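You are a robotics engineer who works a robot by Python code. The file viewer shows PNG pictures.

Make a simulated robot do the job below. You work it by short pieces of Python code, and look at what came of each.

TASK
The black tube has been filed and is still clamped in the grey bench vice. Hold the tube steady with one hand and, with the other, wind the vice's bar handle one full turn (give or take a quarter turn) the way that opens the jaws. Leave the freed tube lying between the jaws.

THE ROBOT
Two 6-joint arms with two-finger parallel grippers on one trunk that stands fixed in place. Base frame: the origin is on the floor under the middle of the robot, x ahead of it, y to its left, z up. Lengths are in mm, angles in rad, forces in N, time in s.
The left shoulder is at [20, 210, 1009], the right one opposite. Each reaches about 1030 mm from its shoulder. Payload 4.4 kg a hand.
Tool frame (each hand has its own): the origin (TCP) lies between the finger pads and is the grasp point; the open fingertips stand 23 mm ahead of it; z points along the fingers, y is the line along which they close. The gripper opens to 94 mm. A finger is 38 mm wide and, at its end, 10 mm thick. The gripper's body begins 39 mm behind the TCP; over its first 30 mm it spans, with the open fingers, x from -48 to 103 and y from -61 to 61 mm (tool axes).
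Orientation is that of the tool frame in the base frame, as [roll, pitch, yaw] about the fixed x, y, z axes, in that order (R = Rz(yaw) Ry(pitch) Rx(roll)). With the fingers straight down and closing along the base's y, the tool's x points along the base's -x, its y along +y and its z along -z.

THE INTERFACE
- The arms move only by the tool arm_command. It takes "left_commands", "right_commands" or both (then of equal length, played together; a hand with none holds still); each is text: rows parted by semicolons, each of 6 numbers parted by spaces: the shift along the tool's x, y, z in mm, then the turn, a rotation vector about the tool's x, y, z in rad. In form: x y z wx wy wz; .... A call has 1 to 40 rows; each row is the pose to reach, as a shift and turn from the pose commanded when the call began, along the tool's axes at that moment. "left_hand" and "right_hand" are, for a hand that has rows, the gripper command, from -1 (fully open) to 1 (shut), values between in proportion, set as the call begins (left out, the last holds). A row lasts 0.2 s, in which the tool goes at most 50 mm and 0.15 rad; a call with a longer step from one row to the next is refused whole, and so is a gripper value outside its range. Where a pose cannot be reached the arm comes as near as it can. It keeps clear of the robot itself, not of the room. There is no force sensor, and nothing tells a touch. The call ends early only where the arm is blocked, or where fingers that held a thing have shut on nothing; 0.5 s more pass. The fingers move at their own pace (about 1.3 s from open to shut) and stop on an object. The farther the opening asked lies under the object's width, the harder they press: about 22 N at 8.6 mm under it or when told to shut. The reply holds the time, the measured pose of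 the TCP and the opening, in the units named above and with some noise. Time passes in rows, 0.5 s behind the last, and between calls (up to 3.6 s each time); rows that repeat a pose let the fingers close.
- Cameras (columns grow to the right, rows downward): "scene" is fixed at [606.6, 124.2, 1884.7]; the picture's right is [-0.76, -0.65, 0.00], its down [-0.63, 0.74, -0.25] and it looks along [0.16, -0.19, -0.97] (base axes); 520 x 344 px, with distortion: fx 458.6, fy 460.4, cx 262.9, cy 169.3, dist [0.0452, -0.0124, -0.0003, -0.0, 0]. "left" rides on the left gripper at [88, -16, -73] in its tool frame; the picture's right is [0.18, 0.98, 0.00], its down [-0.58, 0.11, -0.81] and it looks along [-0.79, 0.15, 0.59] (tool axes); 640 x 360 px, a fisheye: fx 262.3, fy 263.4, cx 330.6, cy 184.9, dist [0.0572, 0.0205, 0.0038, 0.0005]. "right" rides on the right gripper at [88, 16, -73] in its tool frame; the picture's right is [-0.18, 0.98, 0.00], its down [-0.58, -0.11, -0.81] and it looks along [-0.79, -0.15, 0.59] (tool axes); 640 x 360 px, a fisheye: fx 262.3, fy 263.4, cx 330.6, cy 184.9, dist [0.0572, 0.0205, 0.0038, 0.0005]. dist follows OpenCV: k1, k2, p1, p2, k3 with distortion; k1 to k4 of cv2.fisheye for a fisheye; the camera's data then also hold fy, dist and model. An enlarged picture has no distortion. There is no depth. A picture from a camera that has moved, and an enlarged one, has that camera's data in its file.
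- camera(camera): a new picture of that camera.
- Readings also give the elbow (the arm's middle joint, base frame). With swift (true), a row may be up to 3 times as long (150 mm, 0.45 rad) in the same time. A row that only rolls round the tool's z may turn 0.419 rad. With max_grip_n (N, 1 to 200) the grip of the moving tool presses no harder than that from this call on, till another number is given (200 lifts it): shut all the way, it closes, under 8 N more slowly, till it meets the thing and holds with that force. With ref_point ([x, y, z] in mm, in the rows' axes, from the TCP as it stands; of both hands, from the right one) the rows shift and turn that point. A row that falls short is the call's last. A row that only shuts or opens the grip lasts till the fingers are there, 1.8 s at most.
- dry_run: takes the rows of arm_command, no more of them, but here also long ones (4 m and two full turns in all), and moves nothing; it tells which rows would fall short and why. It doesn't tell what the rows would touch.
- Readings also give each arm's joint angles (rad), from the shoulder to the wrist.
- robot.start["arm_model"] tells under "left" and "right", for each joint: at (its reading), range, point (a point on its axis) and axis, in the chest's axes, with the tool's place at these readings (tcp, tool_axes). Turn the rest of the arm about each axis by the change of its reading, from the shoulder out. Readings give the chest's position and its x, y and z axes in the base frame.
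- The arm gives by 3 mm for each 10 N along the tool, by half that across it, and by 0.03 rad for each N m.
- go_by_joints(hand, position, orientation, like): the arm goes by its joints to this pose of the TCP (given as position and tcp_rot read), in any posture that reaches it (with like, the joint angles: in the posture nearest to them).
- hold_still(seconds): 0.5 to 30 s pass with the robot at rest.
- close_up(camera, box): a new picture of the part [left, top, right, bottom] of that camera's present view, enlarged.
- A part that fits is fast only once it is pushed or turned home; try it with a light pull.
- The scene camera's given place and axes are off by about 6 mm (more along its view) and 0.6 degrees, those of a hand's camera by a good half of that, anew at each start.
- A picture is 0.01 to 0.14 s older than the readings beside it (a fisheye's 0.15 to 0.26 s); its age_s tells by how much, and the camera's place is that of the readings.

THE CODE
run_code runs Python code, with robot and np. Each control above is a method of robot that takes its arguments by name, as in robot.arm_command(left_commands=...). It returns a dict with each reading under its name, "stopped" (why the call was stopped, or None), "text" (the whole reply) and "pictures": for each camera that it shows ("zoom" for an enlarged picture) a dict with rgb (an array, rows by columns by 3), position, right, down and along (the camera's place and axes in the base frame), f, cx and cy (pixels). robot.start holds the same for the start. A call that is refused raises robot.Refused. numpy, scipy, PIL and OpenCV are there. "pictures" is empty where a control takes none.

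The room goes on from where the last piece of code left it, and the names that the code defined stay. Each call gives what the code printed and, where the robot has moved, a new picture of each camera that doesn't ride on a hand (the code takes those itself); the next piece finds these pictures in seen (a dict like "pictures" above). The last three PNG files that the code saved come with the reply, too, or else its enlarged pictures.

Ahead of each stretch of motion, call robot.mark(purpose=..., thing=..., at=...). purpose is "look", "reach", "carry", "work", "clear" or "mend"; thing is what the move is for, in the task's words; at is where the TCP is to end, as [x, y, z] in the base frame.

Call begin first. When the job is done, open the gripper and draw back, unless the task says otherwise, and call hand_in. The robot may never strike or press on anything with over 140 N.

Request:
begin()

```text
The code runs in /workdir/runs/start0.
time_s: 0.0
left_position: [602.0, 207.3, 1265.4]
left_tcp_rot: [-3.14, 0.001, 3.141]
left_gripper_width: 93.8
left_joint angles: [-0.363, 0.401, 0.0, 1.36, -0.326, 1.511, 0.403]
left_elbow: [226.3, 278.0, 1424.2]
right_position: [628.5, -312.7, 1225.7]
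right_tcp_rot: [-3.141, 0.0, 3.141]
right_gripper_width: 94.0
right_joint angles: [-0.169, 0.424, 0.0, 1.333, -0.347, 1.454, 0.223]
right_elbow: [246.5, -313.2, 1406.4]
chest position: [-0.2, -0.0, 1008.5]
chest axes: [[1.0, 0.0, 0.0], [0.0, 1.0, 0.0], [0.0, 0.0, 1.0]]
at 0 s; pictures: scene
```

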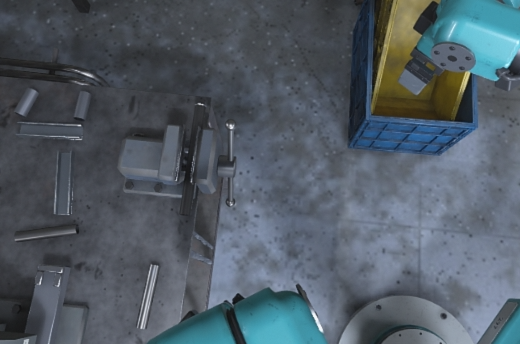

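```python
import json
print(robot.start.keys())
print(robot.start['arm_model'])
from PIL import Image
def save(p,name): Image.fromarray(p['rgb']).save(name)
z=robot.close_up(camera='scene',box=[110,90,260,235])
print({k:v for k,v in z['pictures']['zoom'].items() if k!='rgb'}, z['pictures']['zoom']['rgb'].shape)
Z0=z['pictures']['zoom']
save(Z0,'z0.png')
L0=robot.camera(camera='left')['pictures']['left'];R0=robot.camera(camera='right')['pictures']['right']
save(L0,'l0.png');save(R0,'r0.png')
for p in (L0,R0,robot.start['pictures']['scene']): print({k:v for k,v in p.items() if k!='rgb'})
```

```text
dict_keys(['stopped', 'text', 'time_s', 'left_position', 'left_tcp_rot', 'left_gripper_width', 'left_joint angles', 'left_elbow', 'right_position', 'right_tcp_rot', 'right_gripper_width', 'right_joint angles', 'right_elbow', 'chest position', 'chest axes', 'pictures', 'arm_model'])
{'left': {'at': [-0.36338, 0.40195, 0.0, 1.36014, -0.32585, 1.51076, 0.40387], 'range': [[-2.25147, 2.25147], [-1.46608, 2.05949], [0.0, 0.0], [0.03491, 2.56563], [-2.86234, 2.86234], [-2.00713, 2.00713], [-3.00197, 3.00197]], 'point': [[20.0, 148.4, -167.7], [20.0, 209.6, 0.0], [71.3, 235.6, 128.0], [226.3, 278.0, 416.1], [342.3, 242.6, 447.8], [601.3, 208.6, 432.9], [601.3, 208.5, 362.9]], 'axis': [[0.0, 0.3429, 0.9394], [0.3554, 0.878, -0.3205], [0.0, 0.0, 0.0], [0.3554, 0.878, -0.3205], [-0.9177, 0.393, 0.059], [0.3936, 0.9193, -0.001], [-0.0006, 0.0014, 1.0]], 'slides': [False, False, False, False, False, False, False], 'tcp': [601.4, 208.3, 255.9], 'tool_axes': [[-1.0, 0.0007, -0.0006], [0.0007, 1.0, -0.0014], [0.0006, -0.0014, -1.0]]}, 'right': {'at': [-0.16965, 0.42342, 0.0, 1.33273, -0.34732, 1.45438, 0.22253], 'range': [[-2.25147, 2.25147], [-1.46608, 2.05949], [0.0, 0.0], [0.03491, 2.56563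], [-2.86234, 2.86234], [-2.00713, 2.00713], [-3.00197, 3.00197]], 'point': [[20.0, -148.4, -167.7], [20.0, -209.6, 0.0], [76.8, -244.3, 123.5], [246.2, -313.6, 397.9], [368.5, -300.3, 422.5], [628.1, -314.0, 393.2], [628.1, -314.0, 323.2]], 'axis': [[0.0, 0.3429, -0.9394], [-0.1689, 0.9259, 0.338], [0.0, 0.0, 0.0], [-0.1689, 0.9259, 0.338], [0.9688, 0.2191, -0.1161], [-0.2206, 0.9754, -0.0001], [0.0, -0.0001, -1.0]], 'slides': [False, False, False, False, False, False, False], 'tcp': [628.1, -314.0, 216.2], 'tool_axes': [[-1.0, 0.0001, 0.0], [0.0001, 1.0, -0.0001], [0.0, -0.0001, -1.0]]}}
{'position': array([ 606.6,  124.2, 1884.7]), 'right': array([-0.7609, -0.6488,  0.    ]), 'down': array([-0.6281,  0.7366, -0.251 ]), 'along': array([ 0.1629, -0.191 , -0.968 ]), 'f': 1102.0, 'cx': 446.2, 'cy': 189.4, 'age_s': 0.047} (347, 520, 3)
{'position': array([ 512.6,  191.9, 1337.9]), 'right': array([-0.1845,  0.9828, -0.0021]), 'down': array([0.5814, 0.1108, 0.806 ]), 'along': array([ 0.7924,  0.1476, -0.5918]), 'f': 262.3, 'cx': 330.6, 'cy': 184.9, 'fy': 263.4, 'dist': array([0.0572, 0.0205, 0.0038, 0.0005]), 'model': 'fisheye', 'age_s': 0.181}
{'position': array([ 539.5, -295.4, 1297.4]), 'right': array([ 0.1836,  0.983 , -0.0012]), 'down': array([ 0.5814, -0.1076,  0.8064]), 'along': array([ 0.7926, -0.1488, -0.5913]), 'f': 262.3, 'cx': 330.6, 'cy': 184.9, 'fy': 263.4, 'dist': array([0.0572, 0.0205, 0.0038, 0.0005]), 'model': 'fisheye', 'age_s': 0.177}
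{'position': array([ 606.6,  124.2, 1884.7]), 'right': array([-0.7609, -0.6488,  0.    ]), 'down': array([-0.6281,  0.7366, -0.251 ]), 'along': array([ 0.1629, -0.191 , -0.968 ]), 'f': 458.6, 'cx': 262.9, 'cy': 169.3, 'fy': 460.4, 'dist': array([ 0.0452, -0.0124, -0.0003, -0.    ,  0.    ]), 'model': 'radial', 'age_s': 0.047}
at 0 s; pictures: z0.png, l0.png, r0.png
```

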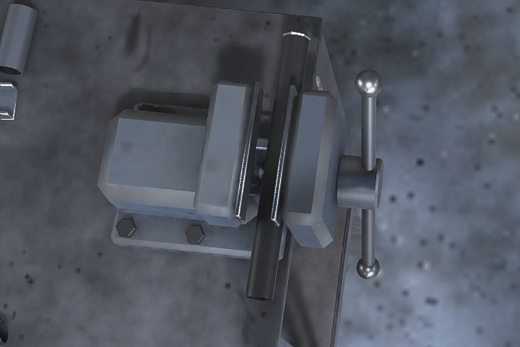

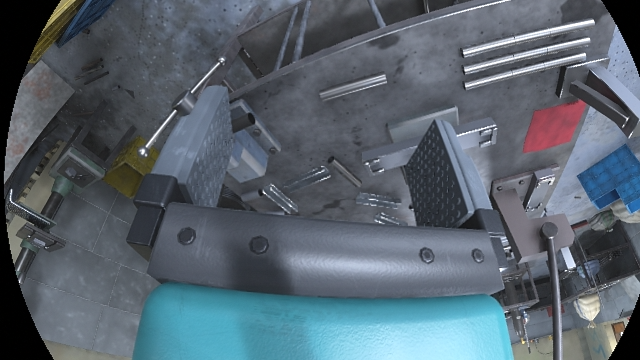

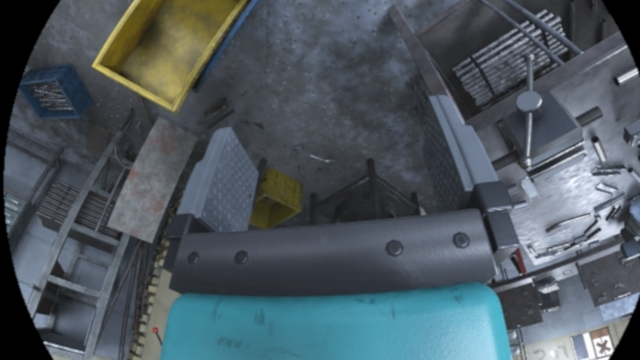

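```python
ZL=robot.close_up(camera='left',box=[120,35,300,185])['pictures']['zoom']
ZR=robot.close_up(camera='right',box=[470,35,630,195])['pictures']['zoom']
ZS=robot.close_up(camera='scene',box=[160,85,260,225])['pictures']['zoom']
def up(p,name,s=2):
    im=Image.fromarray(p['rgb']); im.resize((im.width*s,im.height*s),Image.LANCZOS).save(name)
up(ZL,'zl.png');up(ZR,'zr.png');up(ZS,'zs.png')
for p in (ZL,ZR,ZS): print({k:v for k,v in p.items() if k!='rgb'},p['rgb'].shape)
```

```text
{'position': array([ 512.6,  191.9, 1337.9]), 'right': array([-0.1845,  0.9828, -0.0021]), 'down': array([0.5814, 0.1108, 0.806 ]), 'along': array([ 0.7924,  0.1476, -0.5918]), 'f': 666.0, 'cx': 717.8, 'cy': 574.1, 'age_s': 0.181} (640, 640, 3)
{'position': array([ 539.5, -295.4, 1297.4]), 'right': array([ 0.1836,  0.983 , -0.0012]), 'down': array([ 0.5814, -0.1076,  0.8064]), 'along': array([ 0.7926, -0.1488, -0.5913]), 'f': 290.6, 'cx': 16.7, 'cy': 623.0, 'age_s': 0.177} (640, 640, 3)
{'position': array([ 606.6,  124.2, 1884.7]), 'right': array([-0.7609, -0.6488,  0.    ]), 'down': array([-0.6281,  0.7366, -0.251 ]), 'along': array([ 0.1629, -0.191 , -0.968 ]), 'f': 1141.5, 'cx': 391.3, 'cy': 208.5, 'age_s': 0.047} (347, 520, 3)
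at 0 s; pictures: zl.png, zr.png, zs.png
```

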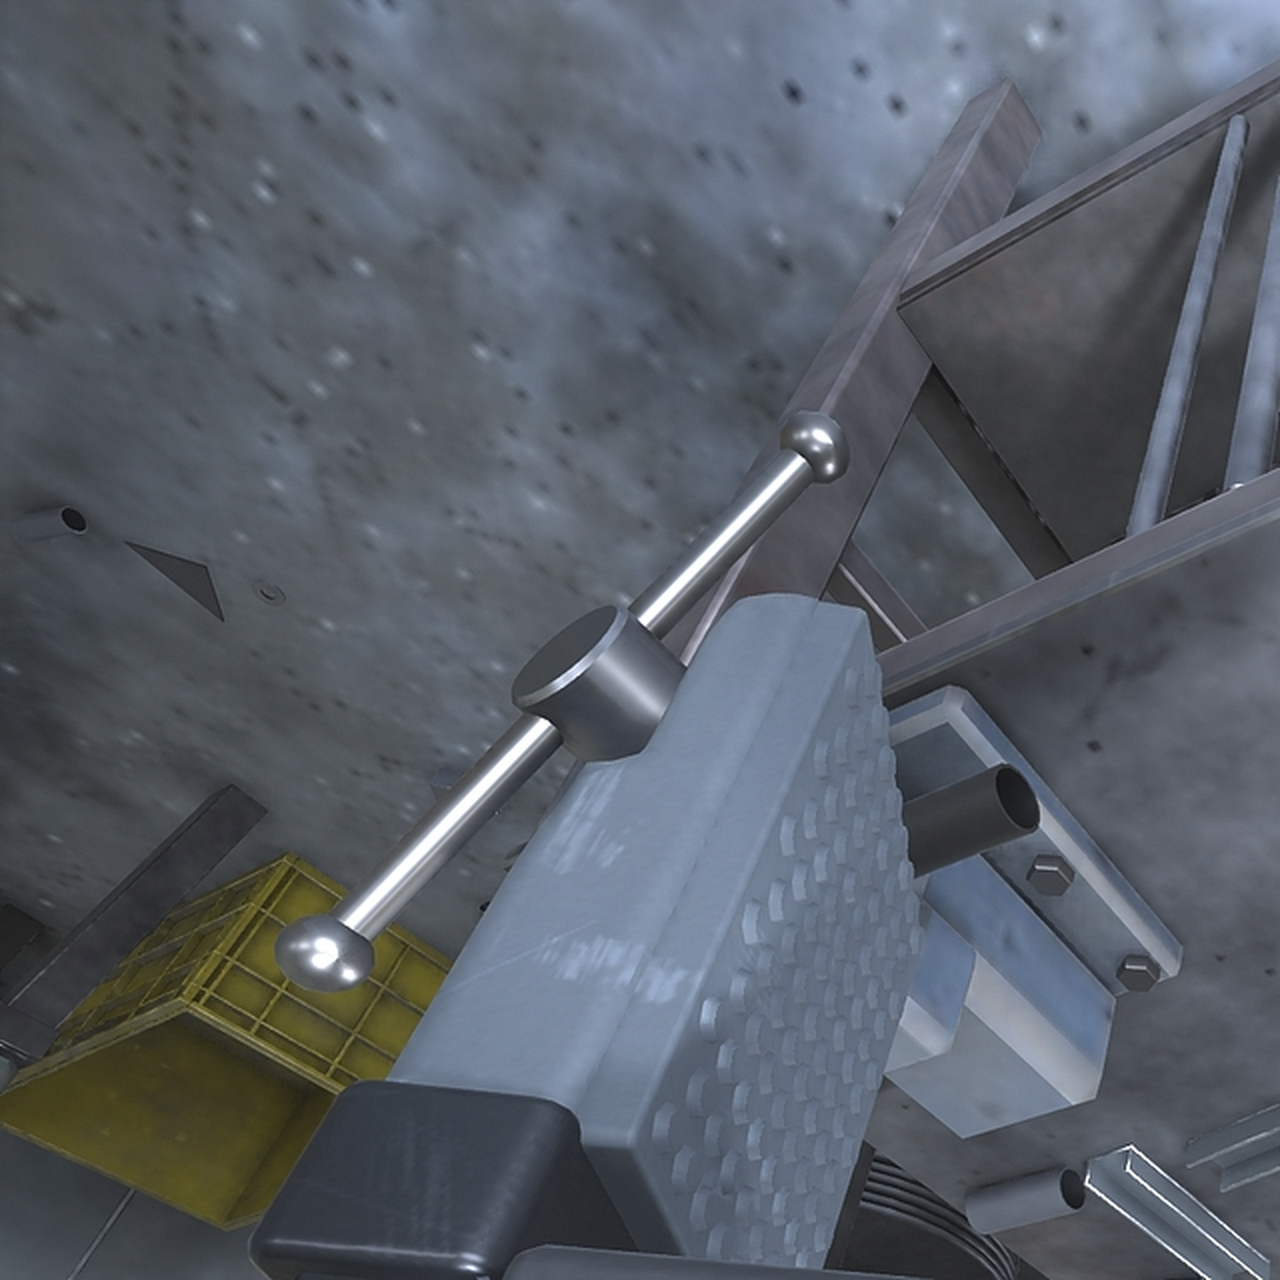

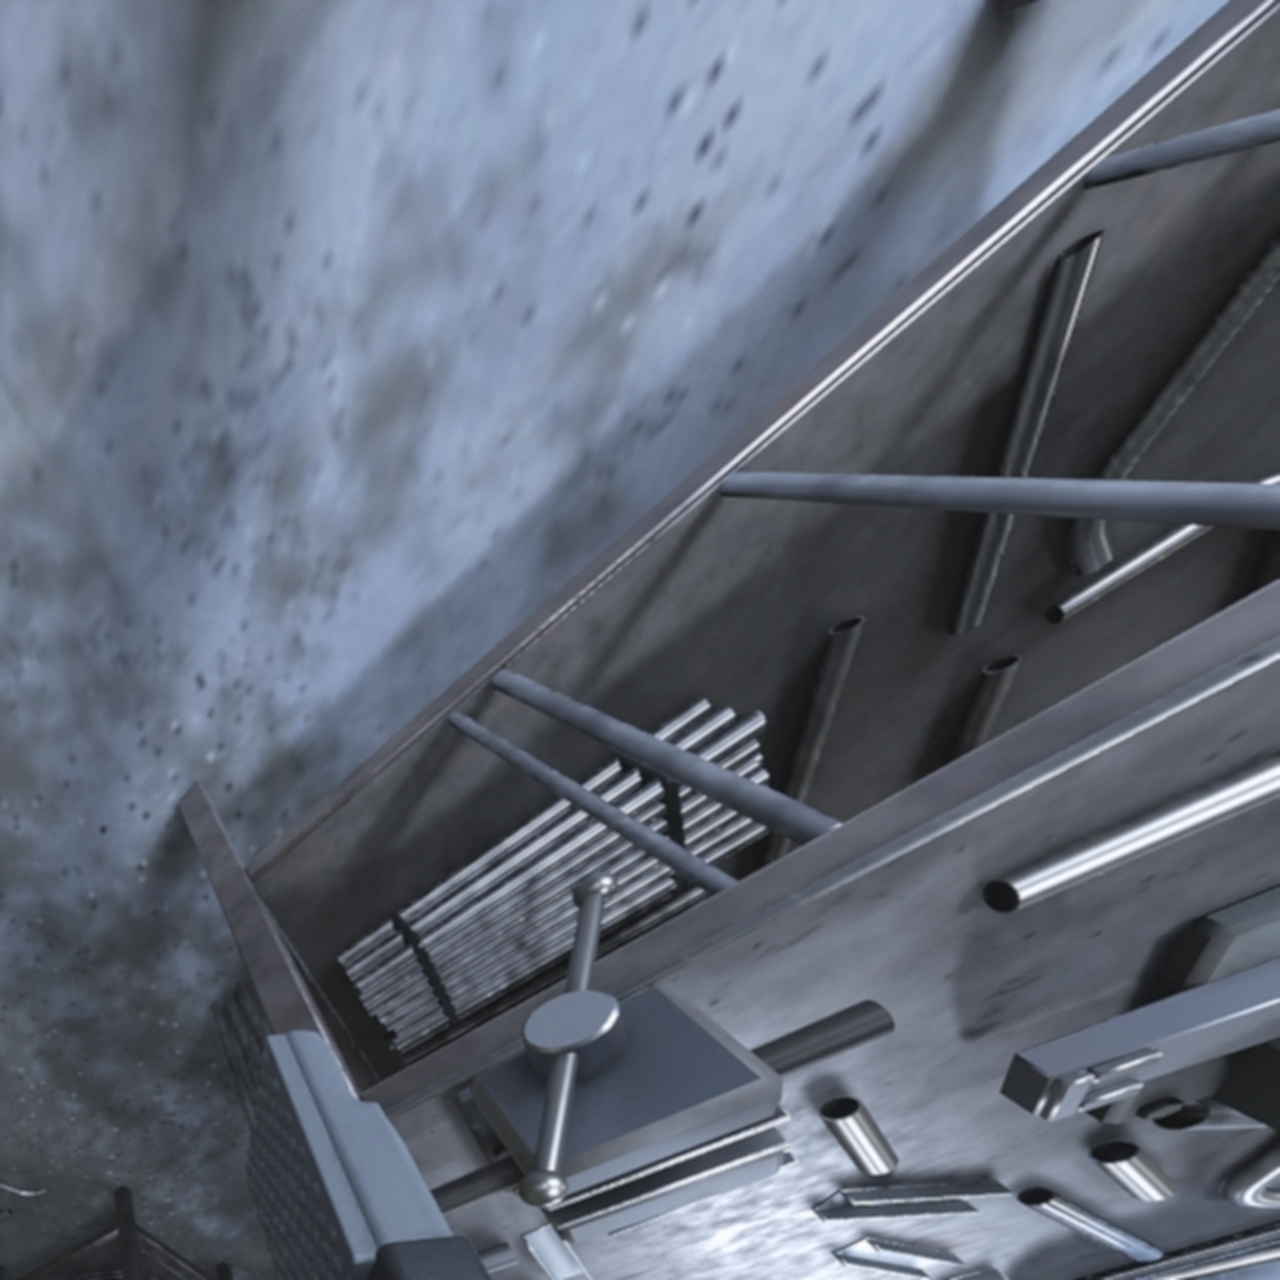

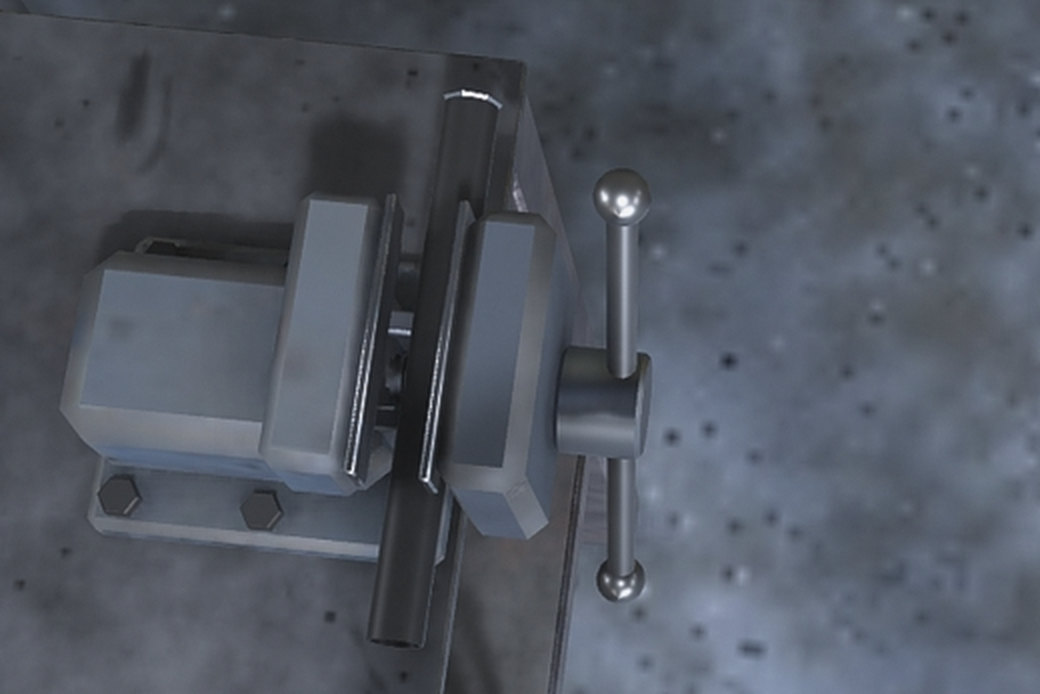

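```python
from scipy.spatial.transform import Rotation as Rot
import cv2
def ray(p,u,v,s=1):
    u=(u+0.5)/s-0.5; v=(v+0.5)/s-0.5
    if 'dist' in p:
        K=np.array([[p['f'],0,p['cx']],[0,p['fy'],p['cy']],[0,0,1.]])
        pt=np.array([[[u,v]]],float)
        if p['model']=='fisheye': x,y=cv2.fisheye.undistortPoints(pt,K,np.array(p['dist']))[0,0]
        else: x,y=cv2.undistortPoints(pt,K,np.array(p['dist']))[0,0]
    else: x=(u-p['cx'])/p['f'];y=(v-p['cy'])/p['f']
    d=x*p['right']+y*p['down']+p['along']
    return np.array(p['position'],float),d/np.linalg.norm(d)
def tri(rays):
    A=np.zeros((3,3));b=np.zeros(3)
    for o,d in rays:
        M=np.eye(3)-np.outer(d,d);A+=M;b+=M@o
    X=np.linalg.solve(A,b)
    return X,[round(float(np.linalg.norm(np.cross(X-o,d))),1) for o,d in rays]
def proj(p,X,s=1):
    d=np.array(X)-p['position'];x=d@p['right']/(d@p['along']);y=d@p['down']/(d@p['along'])
    if 'dist' in p:
        K=np.array([[p['f'],0,p['cx']],[0,p['fy'],p['cy']],[0,0,1.]])
        if p['model']=='fisheye': u,v=cv2.fisheye.distortPoints(np.array([[[x,y]]]),K,np.array(p['dist']))[0,0]
        else: u,v=cv2.projectPoints(np.array([[x,y,1.]]),np.zeros(3),np.zeros(3),K,np.array(p['dist']))[0][0,0]
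    else: u=x*p['f']+p['cx'];v=y*p['f']+p['cy']
    return np.array([(u+.5)*s-.5,(v+.5)*s-.5])
np.set_printoptions(precision=3,suppress=True)
pts={'A':[(325,952),(544,1187),(622,197)],'B':[(814,446),(595,888),(621,580)],'hub':[(567,655),(572,1020),(645,405)],'tubeN':[(1017,798),(882,1015),(395,642)]}
P={}
for k,v in pts.items():
    rs=[ray(p,*uv,2) for p,uv in zip((ZL,ZR,ZS),v)]
    P[k],e=tri(rs);print(k,P[k],e, tri(rs[:2]))
print(np.linalg.norm(P['A']-P['B']),(P['A']+P['B'])/2,P['A']-P['B'])
for nm,a,b in [('bolt1',(1050,873),(262,510)),('bolt2',(1138,973),(119,496))]:
    print(nm,tri([ray(ZL,*a,2),ray(ZS,*b,2)]))
```

```text
A [ 836.383  -60.624 1076.099] [5.5, 4.6, 7.5] (array([ 828.594,  -60.665, 1078.366]), [0.7, 0.7])
B [773.268  29.713 885.166] [6.1, 3.7, 7.9] (array([766.641,  28.401, 889.459]), [1.4, 1.4])
hub [797.032 -20.297 983.099] [5.6, 4.1, 7.5] (array([790.42 , -20.296, 985.988]), [1.5, 1.5])
tubeN [ 801.9    116.698 1011.166] [5.2, 4.5, 7.3] (array([ 794.751,  114.893, 1014.394]), [1.0, 1.0])
220.45235358515356 [804.826 -15.455 980.632] [ 63.115 -90.336 190.932]
bolt1 (array([911.33 , 107.729, 922.805]), [3.8, 3.8])
bolt2 (array([962.401, 143.585, 924.325]), [3.4, 3.4])
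at 0 s; pictures: none, as the robot has not moved
```

```python
ZS2=robot.close_up(camera='scene',box=[160,125,230,190])['pictures']['zoom']
ZR2=robot.close_up(camera='right',box=[485,85,605,185])['pictures']['zoom']
ZL2=robot.close_up(camera='left',box=[215,90,295,185])['pictures']['zoom']
def upg(p,name,s=2,g=0.7):
    a=(255*(p['rgb']/255.)**g).astype(np.uint8)
    im=Image.fromarray(a); im.resize((im.width*s,im.height*s),Image.LANCZOS).save(name)
upg(ZS2,'zs.png',3);upg(ZR2,'zr.png');upg(ZL2,'zl.png')
for p in (ZL2,ZR2,ZS2): print({k:v for k,v in p.items() if k!='rgb'},p['rgb'].shape)
```

```text
{'position': array([ 512.6,  191.9, 1337.9]), 'right': array([-0.184,  0.983, -0.002]), 'down': array([0.581, 0.111, 0.806]), 'along': array([ 0.792,  0.148, -0.592]), 'f': 1618.7, 'cx': 821.4, 'cy': 639.1, 'age_s': 0.181} (640, 640, 3)
{'position': array([ 539.5, -295.4, 1297.4]), 'right': array([ 0.184,  0.983, -0.001]), 'down': array([ 0.581, -0.108,  0.806]), 'along': array([ 0.793, -0.149, -0.591]), 'f': 716.9, 'cx': -465.9, 'cy': 520.0, 'age_s': 0.177} (640, 640, 3)
{'position': array([ 606.6,  124.2, 1884.7]), 'right': array([-0.761, -0.649,  0.   ]), 'down': array([-0.628,  0.737, -0.251]), 'along': array([ 0.163, -0.191, -0.968]), 'f': 2457.4, 'cx': 622.9, 'cy': 236.3, 'age_s': 0.047} (347, 520, 3)
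at 0 s; pictures: zs.png, zr.png, zl.png
```

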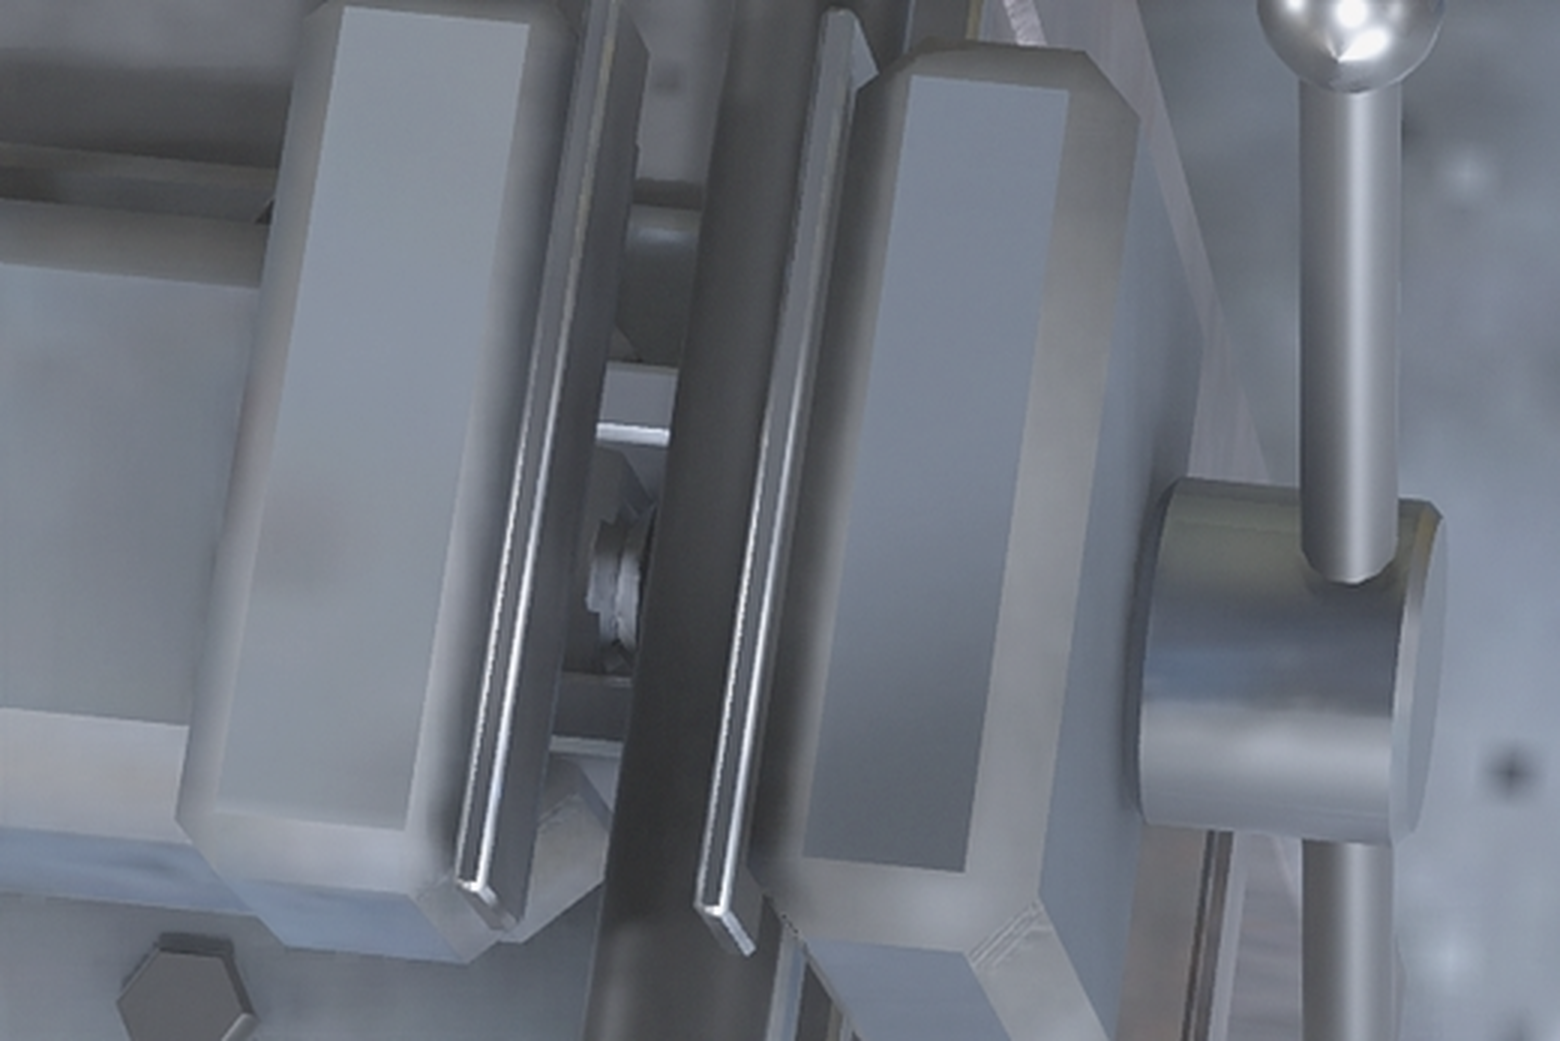

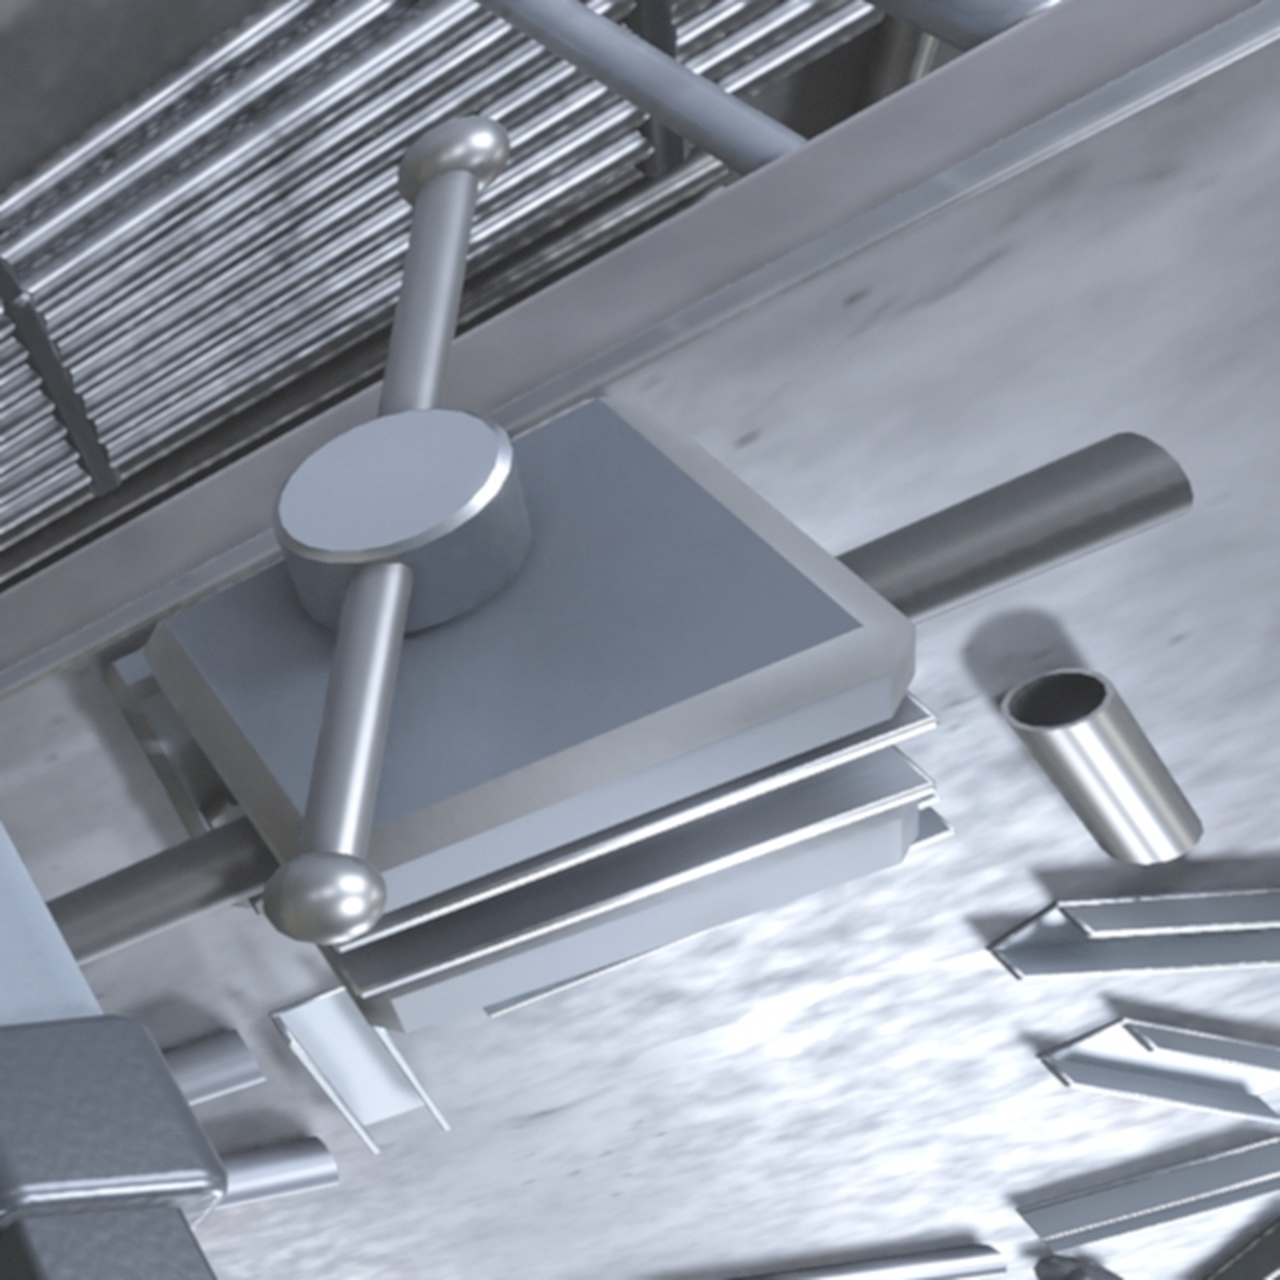

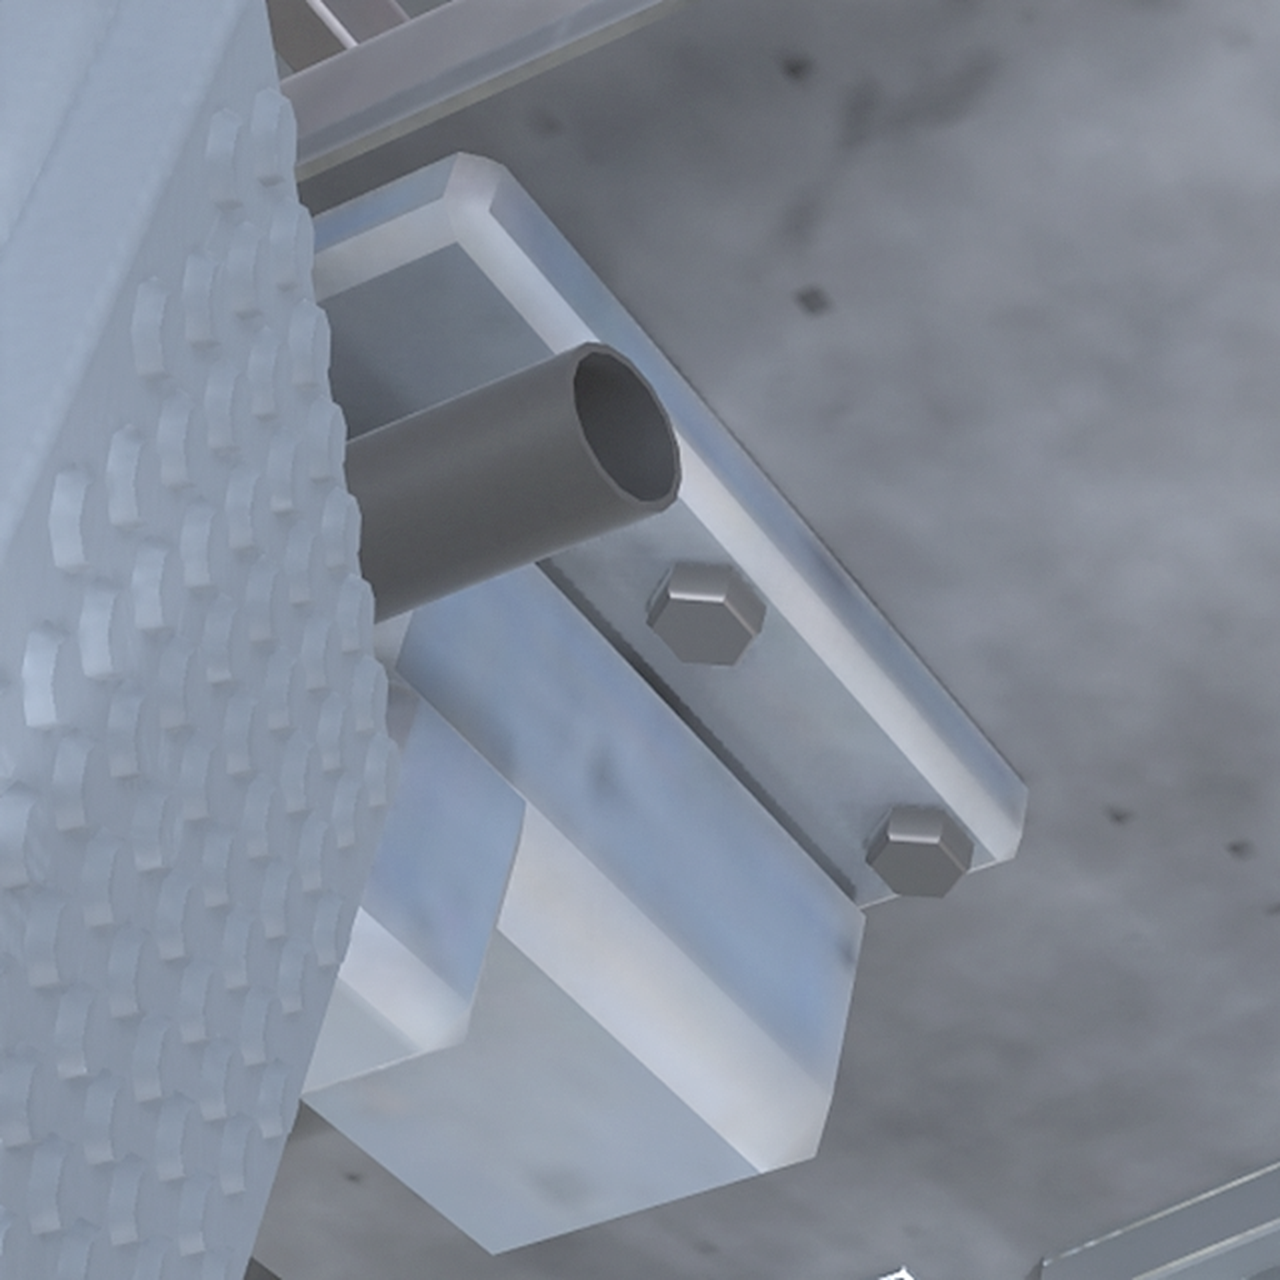

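```python
from scipy.optimize import least_squares
obs=[('A','L',ZL,(325,952),2),('A','R',ZR2,(325,897),2),('A','S',ZS,(622,197),2),
('B','L',ZL,(814,446),2),('B','R',ZR2,(454,164),2),('B','S',ZS,(621,580),2),
('hub','L',ZL,(566,652),2),('hub','R',ZR2,(392,481),2),('hub','S',ZS2,(1424,675),3),
('tubeN','L',ZL2,(627,427),2),('tubeN','S',ZS,(395,642),2),('tubeN','R',ZR2,(1155,468),2),
('fj_no','R',ZR2,(890,675),2),('fj_no','S',ZS2,(965,872),3),
('fp_n','R',ZR2,(935,722),2),('fp_n','S',ZS2,(712,908),3),
('rp_n','R',ZR2,(935,790),2),('rp_n','S',ZS2,(472,885),3),
('rj_nr','R',ZR2,(903,860),2),('rj_nr','S',ZS2,(213,812),3),('rj_nr','L',ZL2,(425,1047),2),
('rj_fr','R',ZR2,(408,1030),2),('rj_fr','S',ZS2,(343,7),3),
('b1','L',ZL2,(706,630),2),('b1','S',ZS,(261,511),2),('b2','L',ZL2,(920,867),2),('b2','S',ZS,(118,497),2),
('bd_n','L',ZL2,(762,1170),2),('bd_n','S',ZS,(79,404),2),('bd_f','L',ZL2,(495,1253),2),('bd_f','S',ZS,(104,268),2)]
def adj(p,c):
    # c: shift and turn in camera axes
    M=np.array([p['right'],p['down'],p['along']]).T
    M2=M@Rot.from_rotvec(c[3:]).as_matrix()
    q=dict(p);q['position']=p['position']+M@c[:3];q['right'],q['down'],q['along']=M2.T
    return q
def bundle(obs):
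    names=sorted({o[0] for o in obs})
    X0=np.array([tri([ray(o[2],*o[3],o[4]) for o in obs if o[0]==n])[0] for n in names])
    sig={'S':[4,4,8,.007,.007,.007],'L':[2.2,2.2,3,.004,.004,.004],'R':[2.2,2.2,3,.004,.004,.004]}
    def res(x):
        C={k:x[6*i:6*i+6] for i,k in enumerate('SLR')};X=dict(zip(names,x[18:].reshape(-1,3)))
        r=[C[k]/sig[k] for k in 'SLR']
        for n,c,p,uv,s in obs:
            o,d=ray(adj(p,C[c]),*uv,s); r.append(np.cross(X[n]-o,d)/0.6)
        return np.concatenate(r)
    so=least_squares(res,np.r_[np.zeros(18),X0.ravel()],x_scale='jac')
    C={k:so.x[6*i:6*i+6] for i,k in enumerate('SLR')};X=dict(zip(names,so.x[18:].reshape(-1,3)))
    print(C); print([(o[0],o[1],round(float(e)*.6,1)) for o,e in zip(obs,np.linalg.norm(so.fun[18:].reshape(-1,3),axis=1)) if e>1.2])
    return C,X
C,X=bundle(obs)
for k,v in X.items():print(k,v)
for a,b in [('A','B'),('rj_fr','rj_nr'),('b2','b1'),('bd_f','bd_n')]:
    d=X[a]-X[b];print(a,b,d,np.degrees(np.arctan2(d[1],d[0])))
```

```text
{'S': array([ 1.48 ,  2.351,  8.885, -0.005,  0.005, -0.005]), 'L': array([ 0.632,  1.065,  2.976, -0.003,  0.003, -0.002]), 'R': array([-1.263,  0.221, -2.323,  0.001, -0.001,  0.002])}
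[]
A [ 833.073  -58.514 1077.294]
B [769.751  31.085 889.169]
b1 [890.942 112.669 951.613]
b2 [939.696 146.721 951.615]
bd_f [ 989.831   82.668 1006.771]
bd_n [ 957.6    128.568 1006.784]
fj_no [ 802.613   43.914 1058.028]
fp_n [ 821.456   65.873 1056.782]
hub [793.391 -18.672 984.036]
rj_fr [ 927.437   14.971 1056.701]
rj_nr [ 871.688   94.815 1056.922]
rp_n [ 843.91    81.611 1057.703]
tubeN [ 797.658  117.233 1013.469]
A B [ 63.322 -89.599 188.125] -54.749996791887604
rj_fr rj_nr [ 55.749 -79.844  -0.22 ] -55.076288494135724
b2 b1 [48.753 34.053  0.002] 34.93288651833008
bd_f bd_n [ 32.23  -45.899  -0.013] -54.92367600732014
at 0 s; pictures: none, as the robot has not moved
```

```python
O=(X['A']+X['B'])/2;yaw=np.radians(35.0)
a=np.array([np.cos(yaw),np.sin(yaw),0]);l=np.array([-np.sin(yaw),np.cos(yaw),0]);ez=np.array([0,0,1.])
V=np.array([a,l,ez]).T
def tov(p):return V.T@(np.array(p)-O)
def tob(v):return O+V@np.array(v,float)
print(O)
for k,v in X.items():print(k,tov(v))
def onplane(p,uv,s,n,c):
    o,d=ray(p,*uv,s);t=(c-(o-O)@n)/(d@n);return tov(o+t*d)
S=adj(ZS,C['S']);S2=adj(ZS2,C['S'])
for uv in [(444,98),(501,106),(369,640),(423,645)]: print('tube',onplane(S,uv,2,ez,30))
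for uv in [(733,5),(655,500),(583,1035),(768,1035),(912,5)]: print('tube2',onplane(S2,uv,3,ez,30))
for uv in [(1180,478),(1430,500),(1145,822),(1392,843)]: print('hub',onplane(S2,uv,3,ez,0))
for uv in [(1302,540),(1396,540)]: print('bar',onplane(S2,uv,3,ez,18))
for uv in [(593,197),(651,197)]: print('ball',onplane(S,uv,2,ez,94))
for uv in [(608,365),(598,432),(565,673),(552,742)]: print('rail',onplane(S2,uv,3,ez,19))
for uv in [(480,885),(520,925),(650,52)]: print('plate',onplane(S2,uv,3,a,87.5))
LL=adj(ZL2,C['L'])
for uv in [(590,343),(665,510),(573,390),(681,470)]: print('tube end',onplane(LL,uv,2,l,109.4))
SS=adj(robot.start['pictures']['scene'],C['S'])
for uv in [(212,97),(182,320),(153,265),(142,328),(77,229),(40,267),(70,267)]: print('bench',onplane(SS,uv,1,ez,-55))
```

```text
[801.412 -13.715 983.232]
A [  0.239 -54.858  94.063]
B [ -0.239  54.858 -94.063]
b1 [145.829  52.175 -31.619]
b2 [205.298  52.105 -31.617]
bd_f [209.626 -29.12   23.54 ]
bd_n [209.552  26.965  23.553]
fj_no [34.039 46.518 74.797]
fp_n [62.069 53.698 73.55 ]
hub [-9.413  0.54   0.804]
rj_fr [119.688 -48.787  73.47 ]
rj_nr [119.817  48.594  73.69 ]
rp_n [89.489 53.71  74.471]
tubeN [ 72.034 109.42   30.238]
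tube [  83.389 -112.152   30.   ]
tube [  60.079 -111.046   30.   ]
tube [ 82.075 109.03   30.   ]
tube [ 61.426 108.892  30.   ]
tube2 [ 82.697 -68.818  30.   ]
tube2 [83.472 -4.876 30.   ]
tube2 [82.823 61.661 30.   ]
tube2 [60.903 59.468 30.   ]
tube2 [ 60.716 -71.038  30.   ]
hub [ 23.991 -22.309   0.   ]
hub [ -7.609 -22.596   0.   ]
hub [22.931 22.277  0.   ]
hub [-7.911 21.88   0.   ]
bar [  5.972 -10.954  18.   ]
bar [ -5.527 -12.11   18.   ]
ball [ 11.122 -53.901  94.   ]
ball [-10.195 -56.055  94.   ]
rail [ 93.753 -24.399  19.   ]
rail [ 93.771 -15.733  19.   ]
rail [93.472 15.072 19.   ]
rail [93.817 23.841 19.   ]
plate [87.5   54.906 78.82 ]
plate [87.5   53.848 53.299]
plate [ 87.5   -54.248  52.486]
tube end [ 63.512 109.4    24.337]
tube end [ 81.529 109.4    36.03 ]
tube end [ 63.138 109.4    33.772]
tube end [ 82.332 109.4    27.536]
bench [  64.008 -167.338  -55.   ]
bench [ 63.361 302.227 -55.   ]
bench [136.413 204.21  -55.   ]
bench [138.299 323.877 -55.   ]
bench [301.28 147.76 -55.  ]
bench [358.422 228.829 -55.   ]
bench [299.791 223.431 -55.   ]
at 0 s; pictures: none, as the robot has not moved
```

```python
AM=robot.start['arm_model'];CH=np.array(robot.start['chest position'])
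def fk(h,q,pts=False):
    m=AM[h];R=np.eye(3);t=np.zeros(3);Ps=[]
    for i in range(7):
        ax=np.array(m['axis'][i]);p=np.array(m['point'][i])
        Ps.append(R@p+t+CH)
        if np.linalg.norm(ax)<.5:continue
        Ri=Rot.from_rotvec(ax/np.linalg.norm(ax)*(q[i]-m['at'][i])).as_matrix()
        t=t+R@(p-Ri@p);R=R@Ri
    if pts:return np.array(Ps)
    return R@np.array(m['tcp'])+t+CH,R@np.array(m['tool_axes']).T
def ik(h,p,R,q0):
    idx=[0,1,3,4,5,6]
    def f(x):
        q=np.zeros(7);q[idx]=x;pp,RR=fk(h,q)
        return np.r_[(pp-p)/300,Rot.from_matrix(RR@R.T).as_rotvec()]
    s=least_squares(f,np.array(q0)[idx]);q=np.zeros(7);q[idx]=s.x
    return q,np.linalg.norm(s.fun)
# bar angle th: from straight up toward +l (anticlockwise seen from the front)
def bard(th):return np.cos(th)*ez+np.sin(th)*l
th0=np.arctan2(-54.858,94.063);print(np.degrees(th0))
def rpose(th,r,sx,da=-8):
    x=sx*bard(th);R=np.array([x,np.cross(a,x),a]).T
    return O+r*bard(th)+da*a,R
qR0=np.array(robot.start['right_joint angles']);qL0=np.array(robot.start['left_joint angles'])
for r in (72,-72):
  q=qR0.copy();q[5]=.7
  print('r',r)
  for d in range(0,361,30):
    p,R=rpose(th0+np.radians(d),r,-1);q,e=ik('right',p,R,q);print(d,q,round(e,4),fk('right',q,1)[3])
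```

```text
-30.250945296332734
r 72
0 [-0.2    0.853  0.     1.687 -0.52  -0.827  0.528] 0.0 [ 391.578 -233.762 1293.989]
30 [-0.258  0.832  0.     1.732 -0.435 -0.833 -0.049] 0.0 [ 380.603 -217.751 1308.601]
60 [-0.308  0.841  0.     1.774 -0.354 -0.87  -0.631] 0.0 [ 377.766 -198.981 1311.903]
90 [-0.336  0.879  0.     1.804 -0.302 -0.93  -1.198] 0.0 [ 384.482 -181.515 1302.649]
120 [-0.332  0.936  0.     1.813 -0.294 -0.994 -1.744] 0.0 [ 398.778 -170.786 1282.679]
150 [-0.296  0.994  0.     1.798 -0.326 -1.039 -2.269] 0.0 [ 416.002 -171.563 1257.263]
180 [-0.241  1.036  0.     1.763 -0.387 -1.052 -2.775] 0.0 [ 430.75  -184.417 1233.87 ]
210 [-0.181  1.052  0.     1.717 -0.461 -1.033 -3.262] 0.0 [ 439.138 -204.638 1219.302]
240 [-0.135  1.04   0.     1.672 -0.531 -0.991 -3.734] 0.0 [ 439.902 -225.14  1217.259]
270 [-0.112  1.004  0.     1.641 -0.582 -0.94  -4.204] 0.0 [ 433.694 -240.134 1227.742]
300 [-0.117  0.953  0.     1.633 -0.601 -0.89  -4.689] 0.0 [ 421.959 -246.632 1247.674]
330 [-0.148  0.898  0.     1.65  -0.58  -0.849 -5.204] 0.0 [ 406.815 -244.115 1271.816]
360 [-0.2    0.853  0.     1.687 -0.52  -0.827 -5.755] 0.0 [ 391.578 -233.762 1293.989]
r -72
0 [-0.241  1.036  0.     1.763 -0.387 -1.052  0.367] 0.0 [ 430.757 -184.427 1233.859]
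30 [-0.181  1.052  0.     1.717 -0.461 -1.033 -0.12 ] 0.0 [ 439.141 -204.651 1219.297]
60 [-0.135  1.04   0.     1.672 -0.531 -0.991 -0.593] 0.0 [ 439.9   -225.15  1217.261]
90 [-0.112  1.004  0.     1.641 -0.582 -0.94  -1.063] 0.0 [ 433.688 -240.141 1227.751]
120 [-0.117  0.953  0.     1.633 -0.601 -0.89  -1.548] 0.0 [ 421.951 -246.633 1247.687]
150 [-0.148  0.898  0.     1.65  -0.58  -0.849 -2.063] 0.0 [ 406.806 -244.112 1271.83 ]
180 [-0.2    0.853  0.     1.687 -0.52  -0.827 -2.613] 0.0 [ 391.57  -233.754 1294.   ]
210 [-0.258  0.832  0.     1.732 -0.435 -0.833 -3.191] 0.0 [ 380.599 -217.741 1308.607]
240 [-0.308  0.841  0.     1.774 -0.354 -0.87  -3.773] 0.0 [ 377.767 -198.971 1311.901]
270 [-0.336  0.879  0.     1.804 -0.302 -0.93  -4.34 ] 0.0 [ 384.488 -181.507 1302.64 ]
300 [-0.332  0.936  0.     1.813 -0.294 -0.994 -4.885] 0.0 [ 398.788 -170.783 1282.665]
330 [-0.296  0.994  0.     1.798 -0.326 -1.039 -5.41 ] 0.0 [ 416.011 -171.567 1257.248]
360 [-0.241  1.036  0.     1.763 -0.387 -1.052 -5.916] 0.0 [ 430.757 -184.427 1233.859]
at 0 s; pictures: none, as the robot has not moved
```

```python
thB=th0+np.pi
def rpose(th,r,tilt,back=6):
    x=bard(th);R=np.array([x,np.cross(a,x),a]).T@Rot.from_rotvec([tilt,0,0]).as_matrix()
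    return O+r*x-back*R[:,2],R
for t in (0,10,20,25,30,35,40):
    p,R=rpose(thB,72,np.radians(-t));q,e=ik('right',p,R,[-.24,1.03,0,1.76,-.38,-1.05,3.4]);print(t,q,round(e,4),R[:,2],p)
def lpose(tilt=30,lean=20,c=(72,90,30),back=3):
    R=np.array([l,a,-ez]).T
    R=Rot.from_rotvec(l*np.radians(lean)).as_matrix()@Rot.from_rotvec(-a*np.radians(tilt)).as_matrix()@R
    return tob(c)-back*R[:,2],R
for lean in (0,15,20,25):
    p,R=lpose(lean=lean);q,e=ik('left',p,R,qL0);print(lean,np.linalg.det(R),q,round(e,4),V.T@R[:,2],p);
print(fk('left',q,1))
```

```text
0 [-0.242  1.039  0.     1.757 -0.387 -1.049  0.368] 0.0 [0.819 0.574 0.   ] [775.692  12.557 921.036]
10 [-0.183  1.064  0.     1.741 -0.628 -1.138  0.465] 0.0 [0.721 0.688 0.087] [776.283  11.872 920.511]
20 [-0.128  1.099  0.     1.694 -0.854 -1.227  0.552] 0.0 [0.6   0.781 0.172] [777.005  11.312 920.002]
25 [-0.103  1.121  0.     1.659 -0.96  -1.272  0.593] 0.0 [0.533 0.819 0.213] [777.409  11.085 919.759]
30 [-0.08   1.144  0.     1.616 -1.061 -1.319  0.634] 0.0 [0.462 0.851 0.252] [777.837  10.895 919.525]
35 [-0.061  1.17   0.     1.567 -1.156 -1.369  0.676] 0.0 [0.387 0.876 0.289] [778.286  10.744 919.302]
40 [-0.043  1.199  0.     1.51  -1.245 -1.421  0.717] 0.0 [0.309 0.894 0.324] [778.753  10.633 919.093]
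0 1.0 [-0.213  0.887  0.     1.129  0.034  0.822 -0.818] 0.0 [ 0.    -0.5   -0.866] [ 807.909  102.535 1015.83 ]
15 0.9999999999999998 [-0.172  0.972  0.     0.907  0.22   1.13  -0.817] 0.0 [-0.224 -0.5   -0.837] [ 808.46   102.921 1015.741]
20 0.9999999999999998 [-0.158  1.005  0.     0.829  0.274  1.231 -0.797] 0.0 [-0.296 -0.5   -0.814] [ 808.637  103.045 1015.673]
25 1.0000000000000007 [-0.144  1.041  0.     0.748  0.326  1.331 -0.77 ] 0.0 [-0.366 -0.5   -0.785] [ 808.808  103.165 1015.586]
[[  19.8    148.4    840.8  ]
 [  19.803  209.6   1008.5  ]
 [ 139.666  217.626 1081.027]
 [ 439.789  221.279 1217.911]
 [ 563.043  209.376 1237.423]
 [ 811.165  212.876 1154.464]
 [ 810.215  169.499 1099.532]]
at 0 s; pictures: none, as the robot has not moved
```

```python
def rpose(th,r,al=0,be=0,back=6):
    x=-bard(th);R=np.array([x,np.cross(a,x),a]).T@Rot.from_rotvec([al,0,0]).as_matrix()@Rot.from_rotvec([0,be,0]).as_matrix()
    return O+r*bard(th)-back*R[:,2],R
for th in (thB,th0):
  for be in (-20,-10,0,10,20):
    out=[]
    for al in (-40,-35,-30,-20,0,20,30,35,40):
        p,R=rpose(th,72,np.radians(al),np.radians(be));q,e=ik('right',p,R,[-.24,1.03,0,1.76,-.38,-1.05,3.4]);out.append(q[6])
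    print(be,np.array(out))
```

```text
-20 [2.175 2.389 2.706 3.275 3.724 3.914 3.982 4.012 4.04 ]
-10 [2.595 2.767 2.943 3.243 3.588 3.78  3.859 3.896 3.933]
0 [2.775 2.9   3.021 3.231 3.51  3.693 3.776 3.817 3.858]
10 [2.864 2.964 3.059 3.225 3.466 3.641 3.725 3.769 3.813]
20 [2.911 2.997 3.078 3.222 3.443 3.616 3.702 3.747 3.794]
-20 [ 0.847  0.793  0.739  0.629  0.381  0.052 -0.154  6.018  5.905]
-10 [ 0.893  0.843  0.792  0.688  0.436  0.055 -0.206 -0.347 -0.486]
0 [ 0.966  0.923  0.879  0.783  0.53   0.061 -0.318  3.006  2.879]
10 [ 1.07   1.037  1.003  0.925  0.69   0.079 -0.689  2.915  2.74 ]
20 [4.766 4.763 1.169 1.126 0.966 0.193 3.061 2.653 2.424]
at 0 s; pictures: none, as the robot has not moved
```

```python
RR=adj(ZR2,C['R'])
for uv in [(597,400),(862,625),(165,622)]: print('jaw face',onplane(RR,uv,2,a,24))
AL0=np.radians(-36)
pg,Rg=rpose(thB,72,AL0)
qg,e=ik('right',pg,Rg,[-.24,1.03,0,1.76,.38,-.8,2.9]);print(qg)
pp=pg-70*Rg[:,2];qp,e=ik('right',pp,Rg,qg);print(qp,pp,tov(pp))
for s in np.linspace(0,1,11):
    q=qR0+(qp-qR0)*s;p,R=fk('right',q);print(round(s,1),p,tov(p),tov(p+R@[103,0,-39]),tov(p+R@[0,0,23]))
state={}
def note(r):
    for h in('left','right'):
        state[h]=(np.array(r[h+'_position'],float),Rot.from_euler('xyz',r[h+'_tcp_rot']).as_matrix())
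note(robot.start)
cmd={h:(np.array(AM[h]['tcp'])+CH+[0,0,0],np.array(AM[h]['tool_axes']).T) for h in state}
print(state,cmd)
def rows(h,poses):
    p0,R0=cmd[h]
    return '; '.join(' '.join('%.4f'%v for v in np.r_[R0.T@(p-p0),Rot.from_matrix(R0.T@R).as_rotvec()]) for p,R in poses)
def bez(p0,R0,p1,R1,n,c0=None,c1=None,rot_end=1.):
    c0=p0+(p1-p0)/3 if c0 is None else c0;c1=p1-(p1-p0)/3 if c1 is None else c1
    w=Rot.from_matrix(R0.T@R1).as_rotvec();out=[]
    for i in range(1,n+1):
        t=i/n;s=.5*t+.5*(3*t*t-2*t**3)
        out.append(((1-s)**3*p0+3*s*(1-s)**2*c0+3*s*s*(1-s)*c1+s**3*p1,R0@Rot.from_rotvec(w*min(1,s/rot_end)).as_matrix()))
    return out
cmd={h:state[h] for h in state}
plg,Rl=lpose();plp=plg-65*Rl[:,2]
pathL=bez(*cmd['left'],plp,Rl,12,c1=plp-70*Rl[:,2])
for p,R in pathL:print(tov(p))
print(robot.dry_run(left_commands=rows('left',pathL))['text'])
```

```text
jaw face [ 24.     45.513 -19.944]
jaw face [24.    45.799 67.522]
jaw face [ 24.    -47.425 -20.658]
[-0.408  1.02   0.     1.565  0.648 -0.794  2.875]
[-0.462  0.919  0.     1.784  0.651 -0.903  2.943] [708.108  12.341 943.541] [-61.485  74.861 -39.69 ]
0.0 [ 628.026 -314.135 1224.13 ] [-314.344 -146.64   240.899] [-398.642  -87.504  279.972] [-314.355 -146.628  217.899]
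0.1 [ 664.732 -253.836 1183.074] [-249.69  -118.299  199.843] [-323.694  -42.19   229.183] [-245.573 -117.366  177.233]
0.2 [ 693.705 -194.048 1147.398] [-191.663  -85.941  164.166] [-248.321    4.058  192.803] [-183.694  -84.053  142.674]
0.3 [ 715.808 -138.158 1116.34 ] [-141.501  -52.837  133.109] [-176.692   44.584  170.534] [-130.074  -50.311  113.309]
0.4 [ 731.919  -88.885 1088.674] [-100.041  -21.716  105.442] [-113.363   73.609  158.974] [-85.633 -19.148  87.699]
0.5 [ 742.638  -48.164 1063.013] [-67.905   5.492  79.781] [-62.861  87.901 152.674] [-51.059   7.332  64.23 ]
0.6 [ 748.116  -17.137 1038.158] [-45.621  27.767  54.926] [-29.224  87.747 145.83 ] [-26.949  28.057  41.499]
0.7 [ 748.049    3.812 1013.408] [-33.659  44.965  30.177] [-15.397  76.878 133.994] [-13.846  42.943  18.673]
0.8 [741.81   14.986 988.768] [-32.361  57.697   5.537] [-22.564  61.403 115.174] [-12.158  52.754  -4.283]
0.9 [728.678  17.322 965.007] [-41.778  67.143 -18.225] [-49.611  48.123  89.974] [-21.981  58.892 -26.532]
1.0 [708.108  12.341 943.541] [-61.485  74.861 -39.69 ] [-93.037  42.773  60.832] [-42.878  63.183 -46.501]
{'left': (array([ 602. ,  207.3, 1265.4]), array([[-1.   ,  0.001,  0.001],
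       [ 0.001,  1.   , -0.002],
       [-0.001, -0.002, -1.   ]])), 'right': (array([ 628.5, -312.7, 1225.7]), array([[-1.   ,  0.001, -0.   ],
       [ 0.001,  1.   , -0.001],
       [ 0.   , -0.001, -1.   ]]))} {'left': (array([ 601.2,  208.3, 1264.4]), array([[-1.   ,  0.001,  0.001],
       [ 0.001,  1.   , -0.001],
       [-0.001, -0.001, -1.   ]])), 'right': (array([ 627.9, -314. , 1224.7]), array([[-1.,  0.,  0.],
       [ 0.,  1., -0.],
       [ 0., -0., -1.]]))}
[-29.47  286.427 271.965]
[-18.652 273.942 258.145]
[ -4.156 258.419 241.335]
[ 13.355 240.527 222.246]
[ 32.556 221.169 201.683]
[ 51.646 201.409 180.512]
[ 68.688 182.361 159.619]
[ 82.015 165.046 139.853]
[ 90.621 150.253 121.974]
[ 94.429 138.448 106.615]
[ 94.358 129.751  94.274]
[ 92.141 124.     85.338]
every row is in reach
at 0 s; pictures: scene
```

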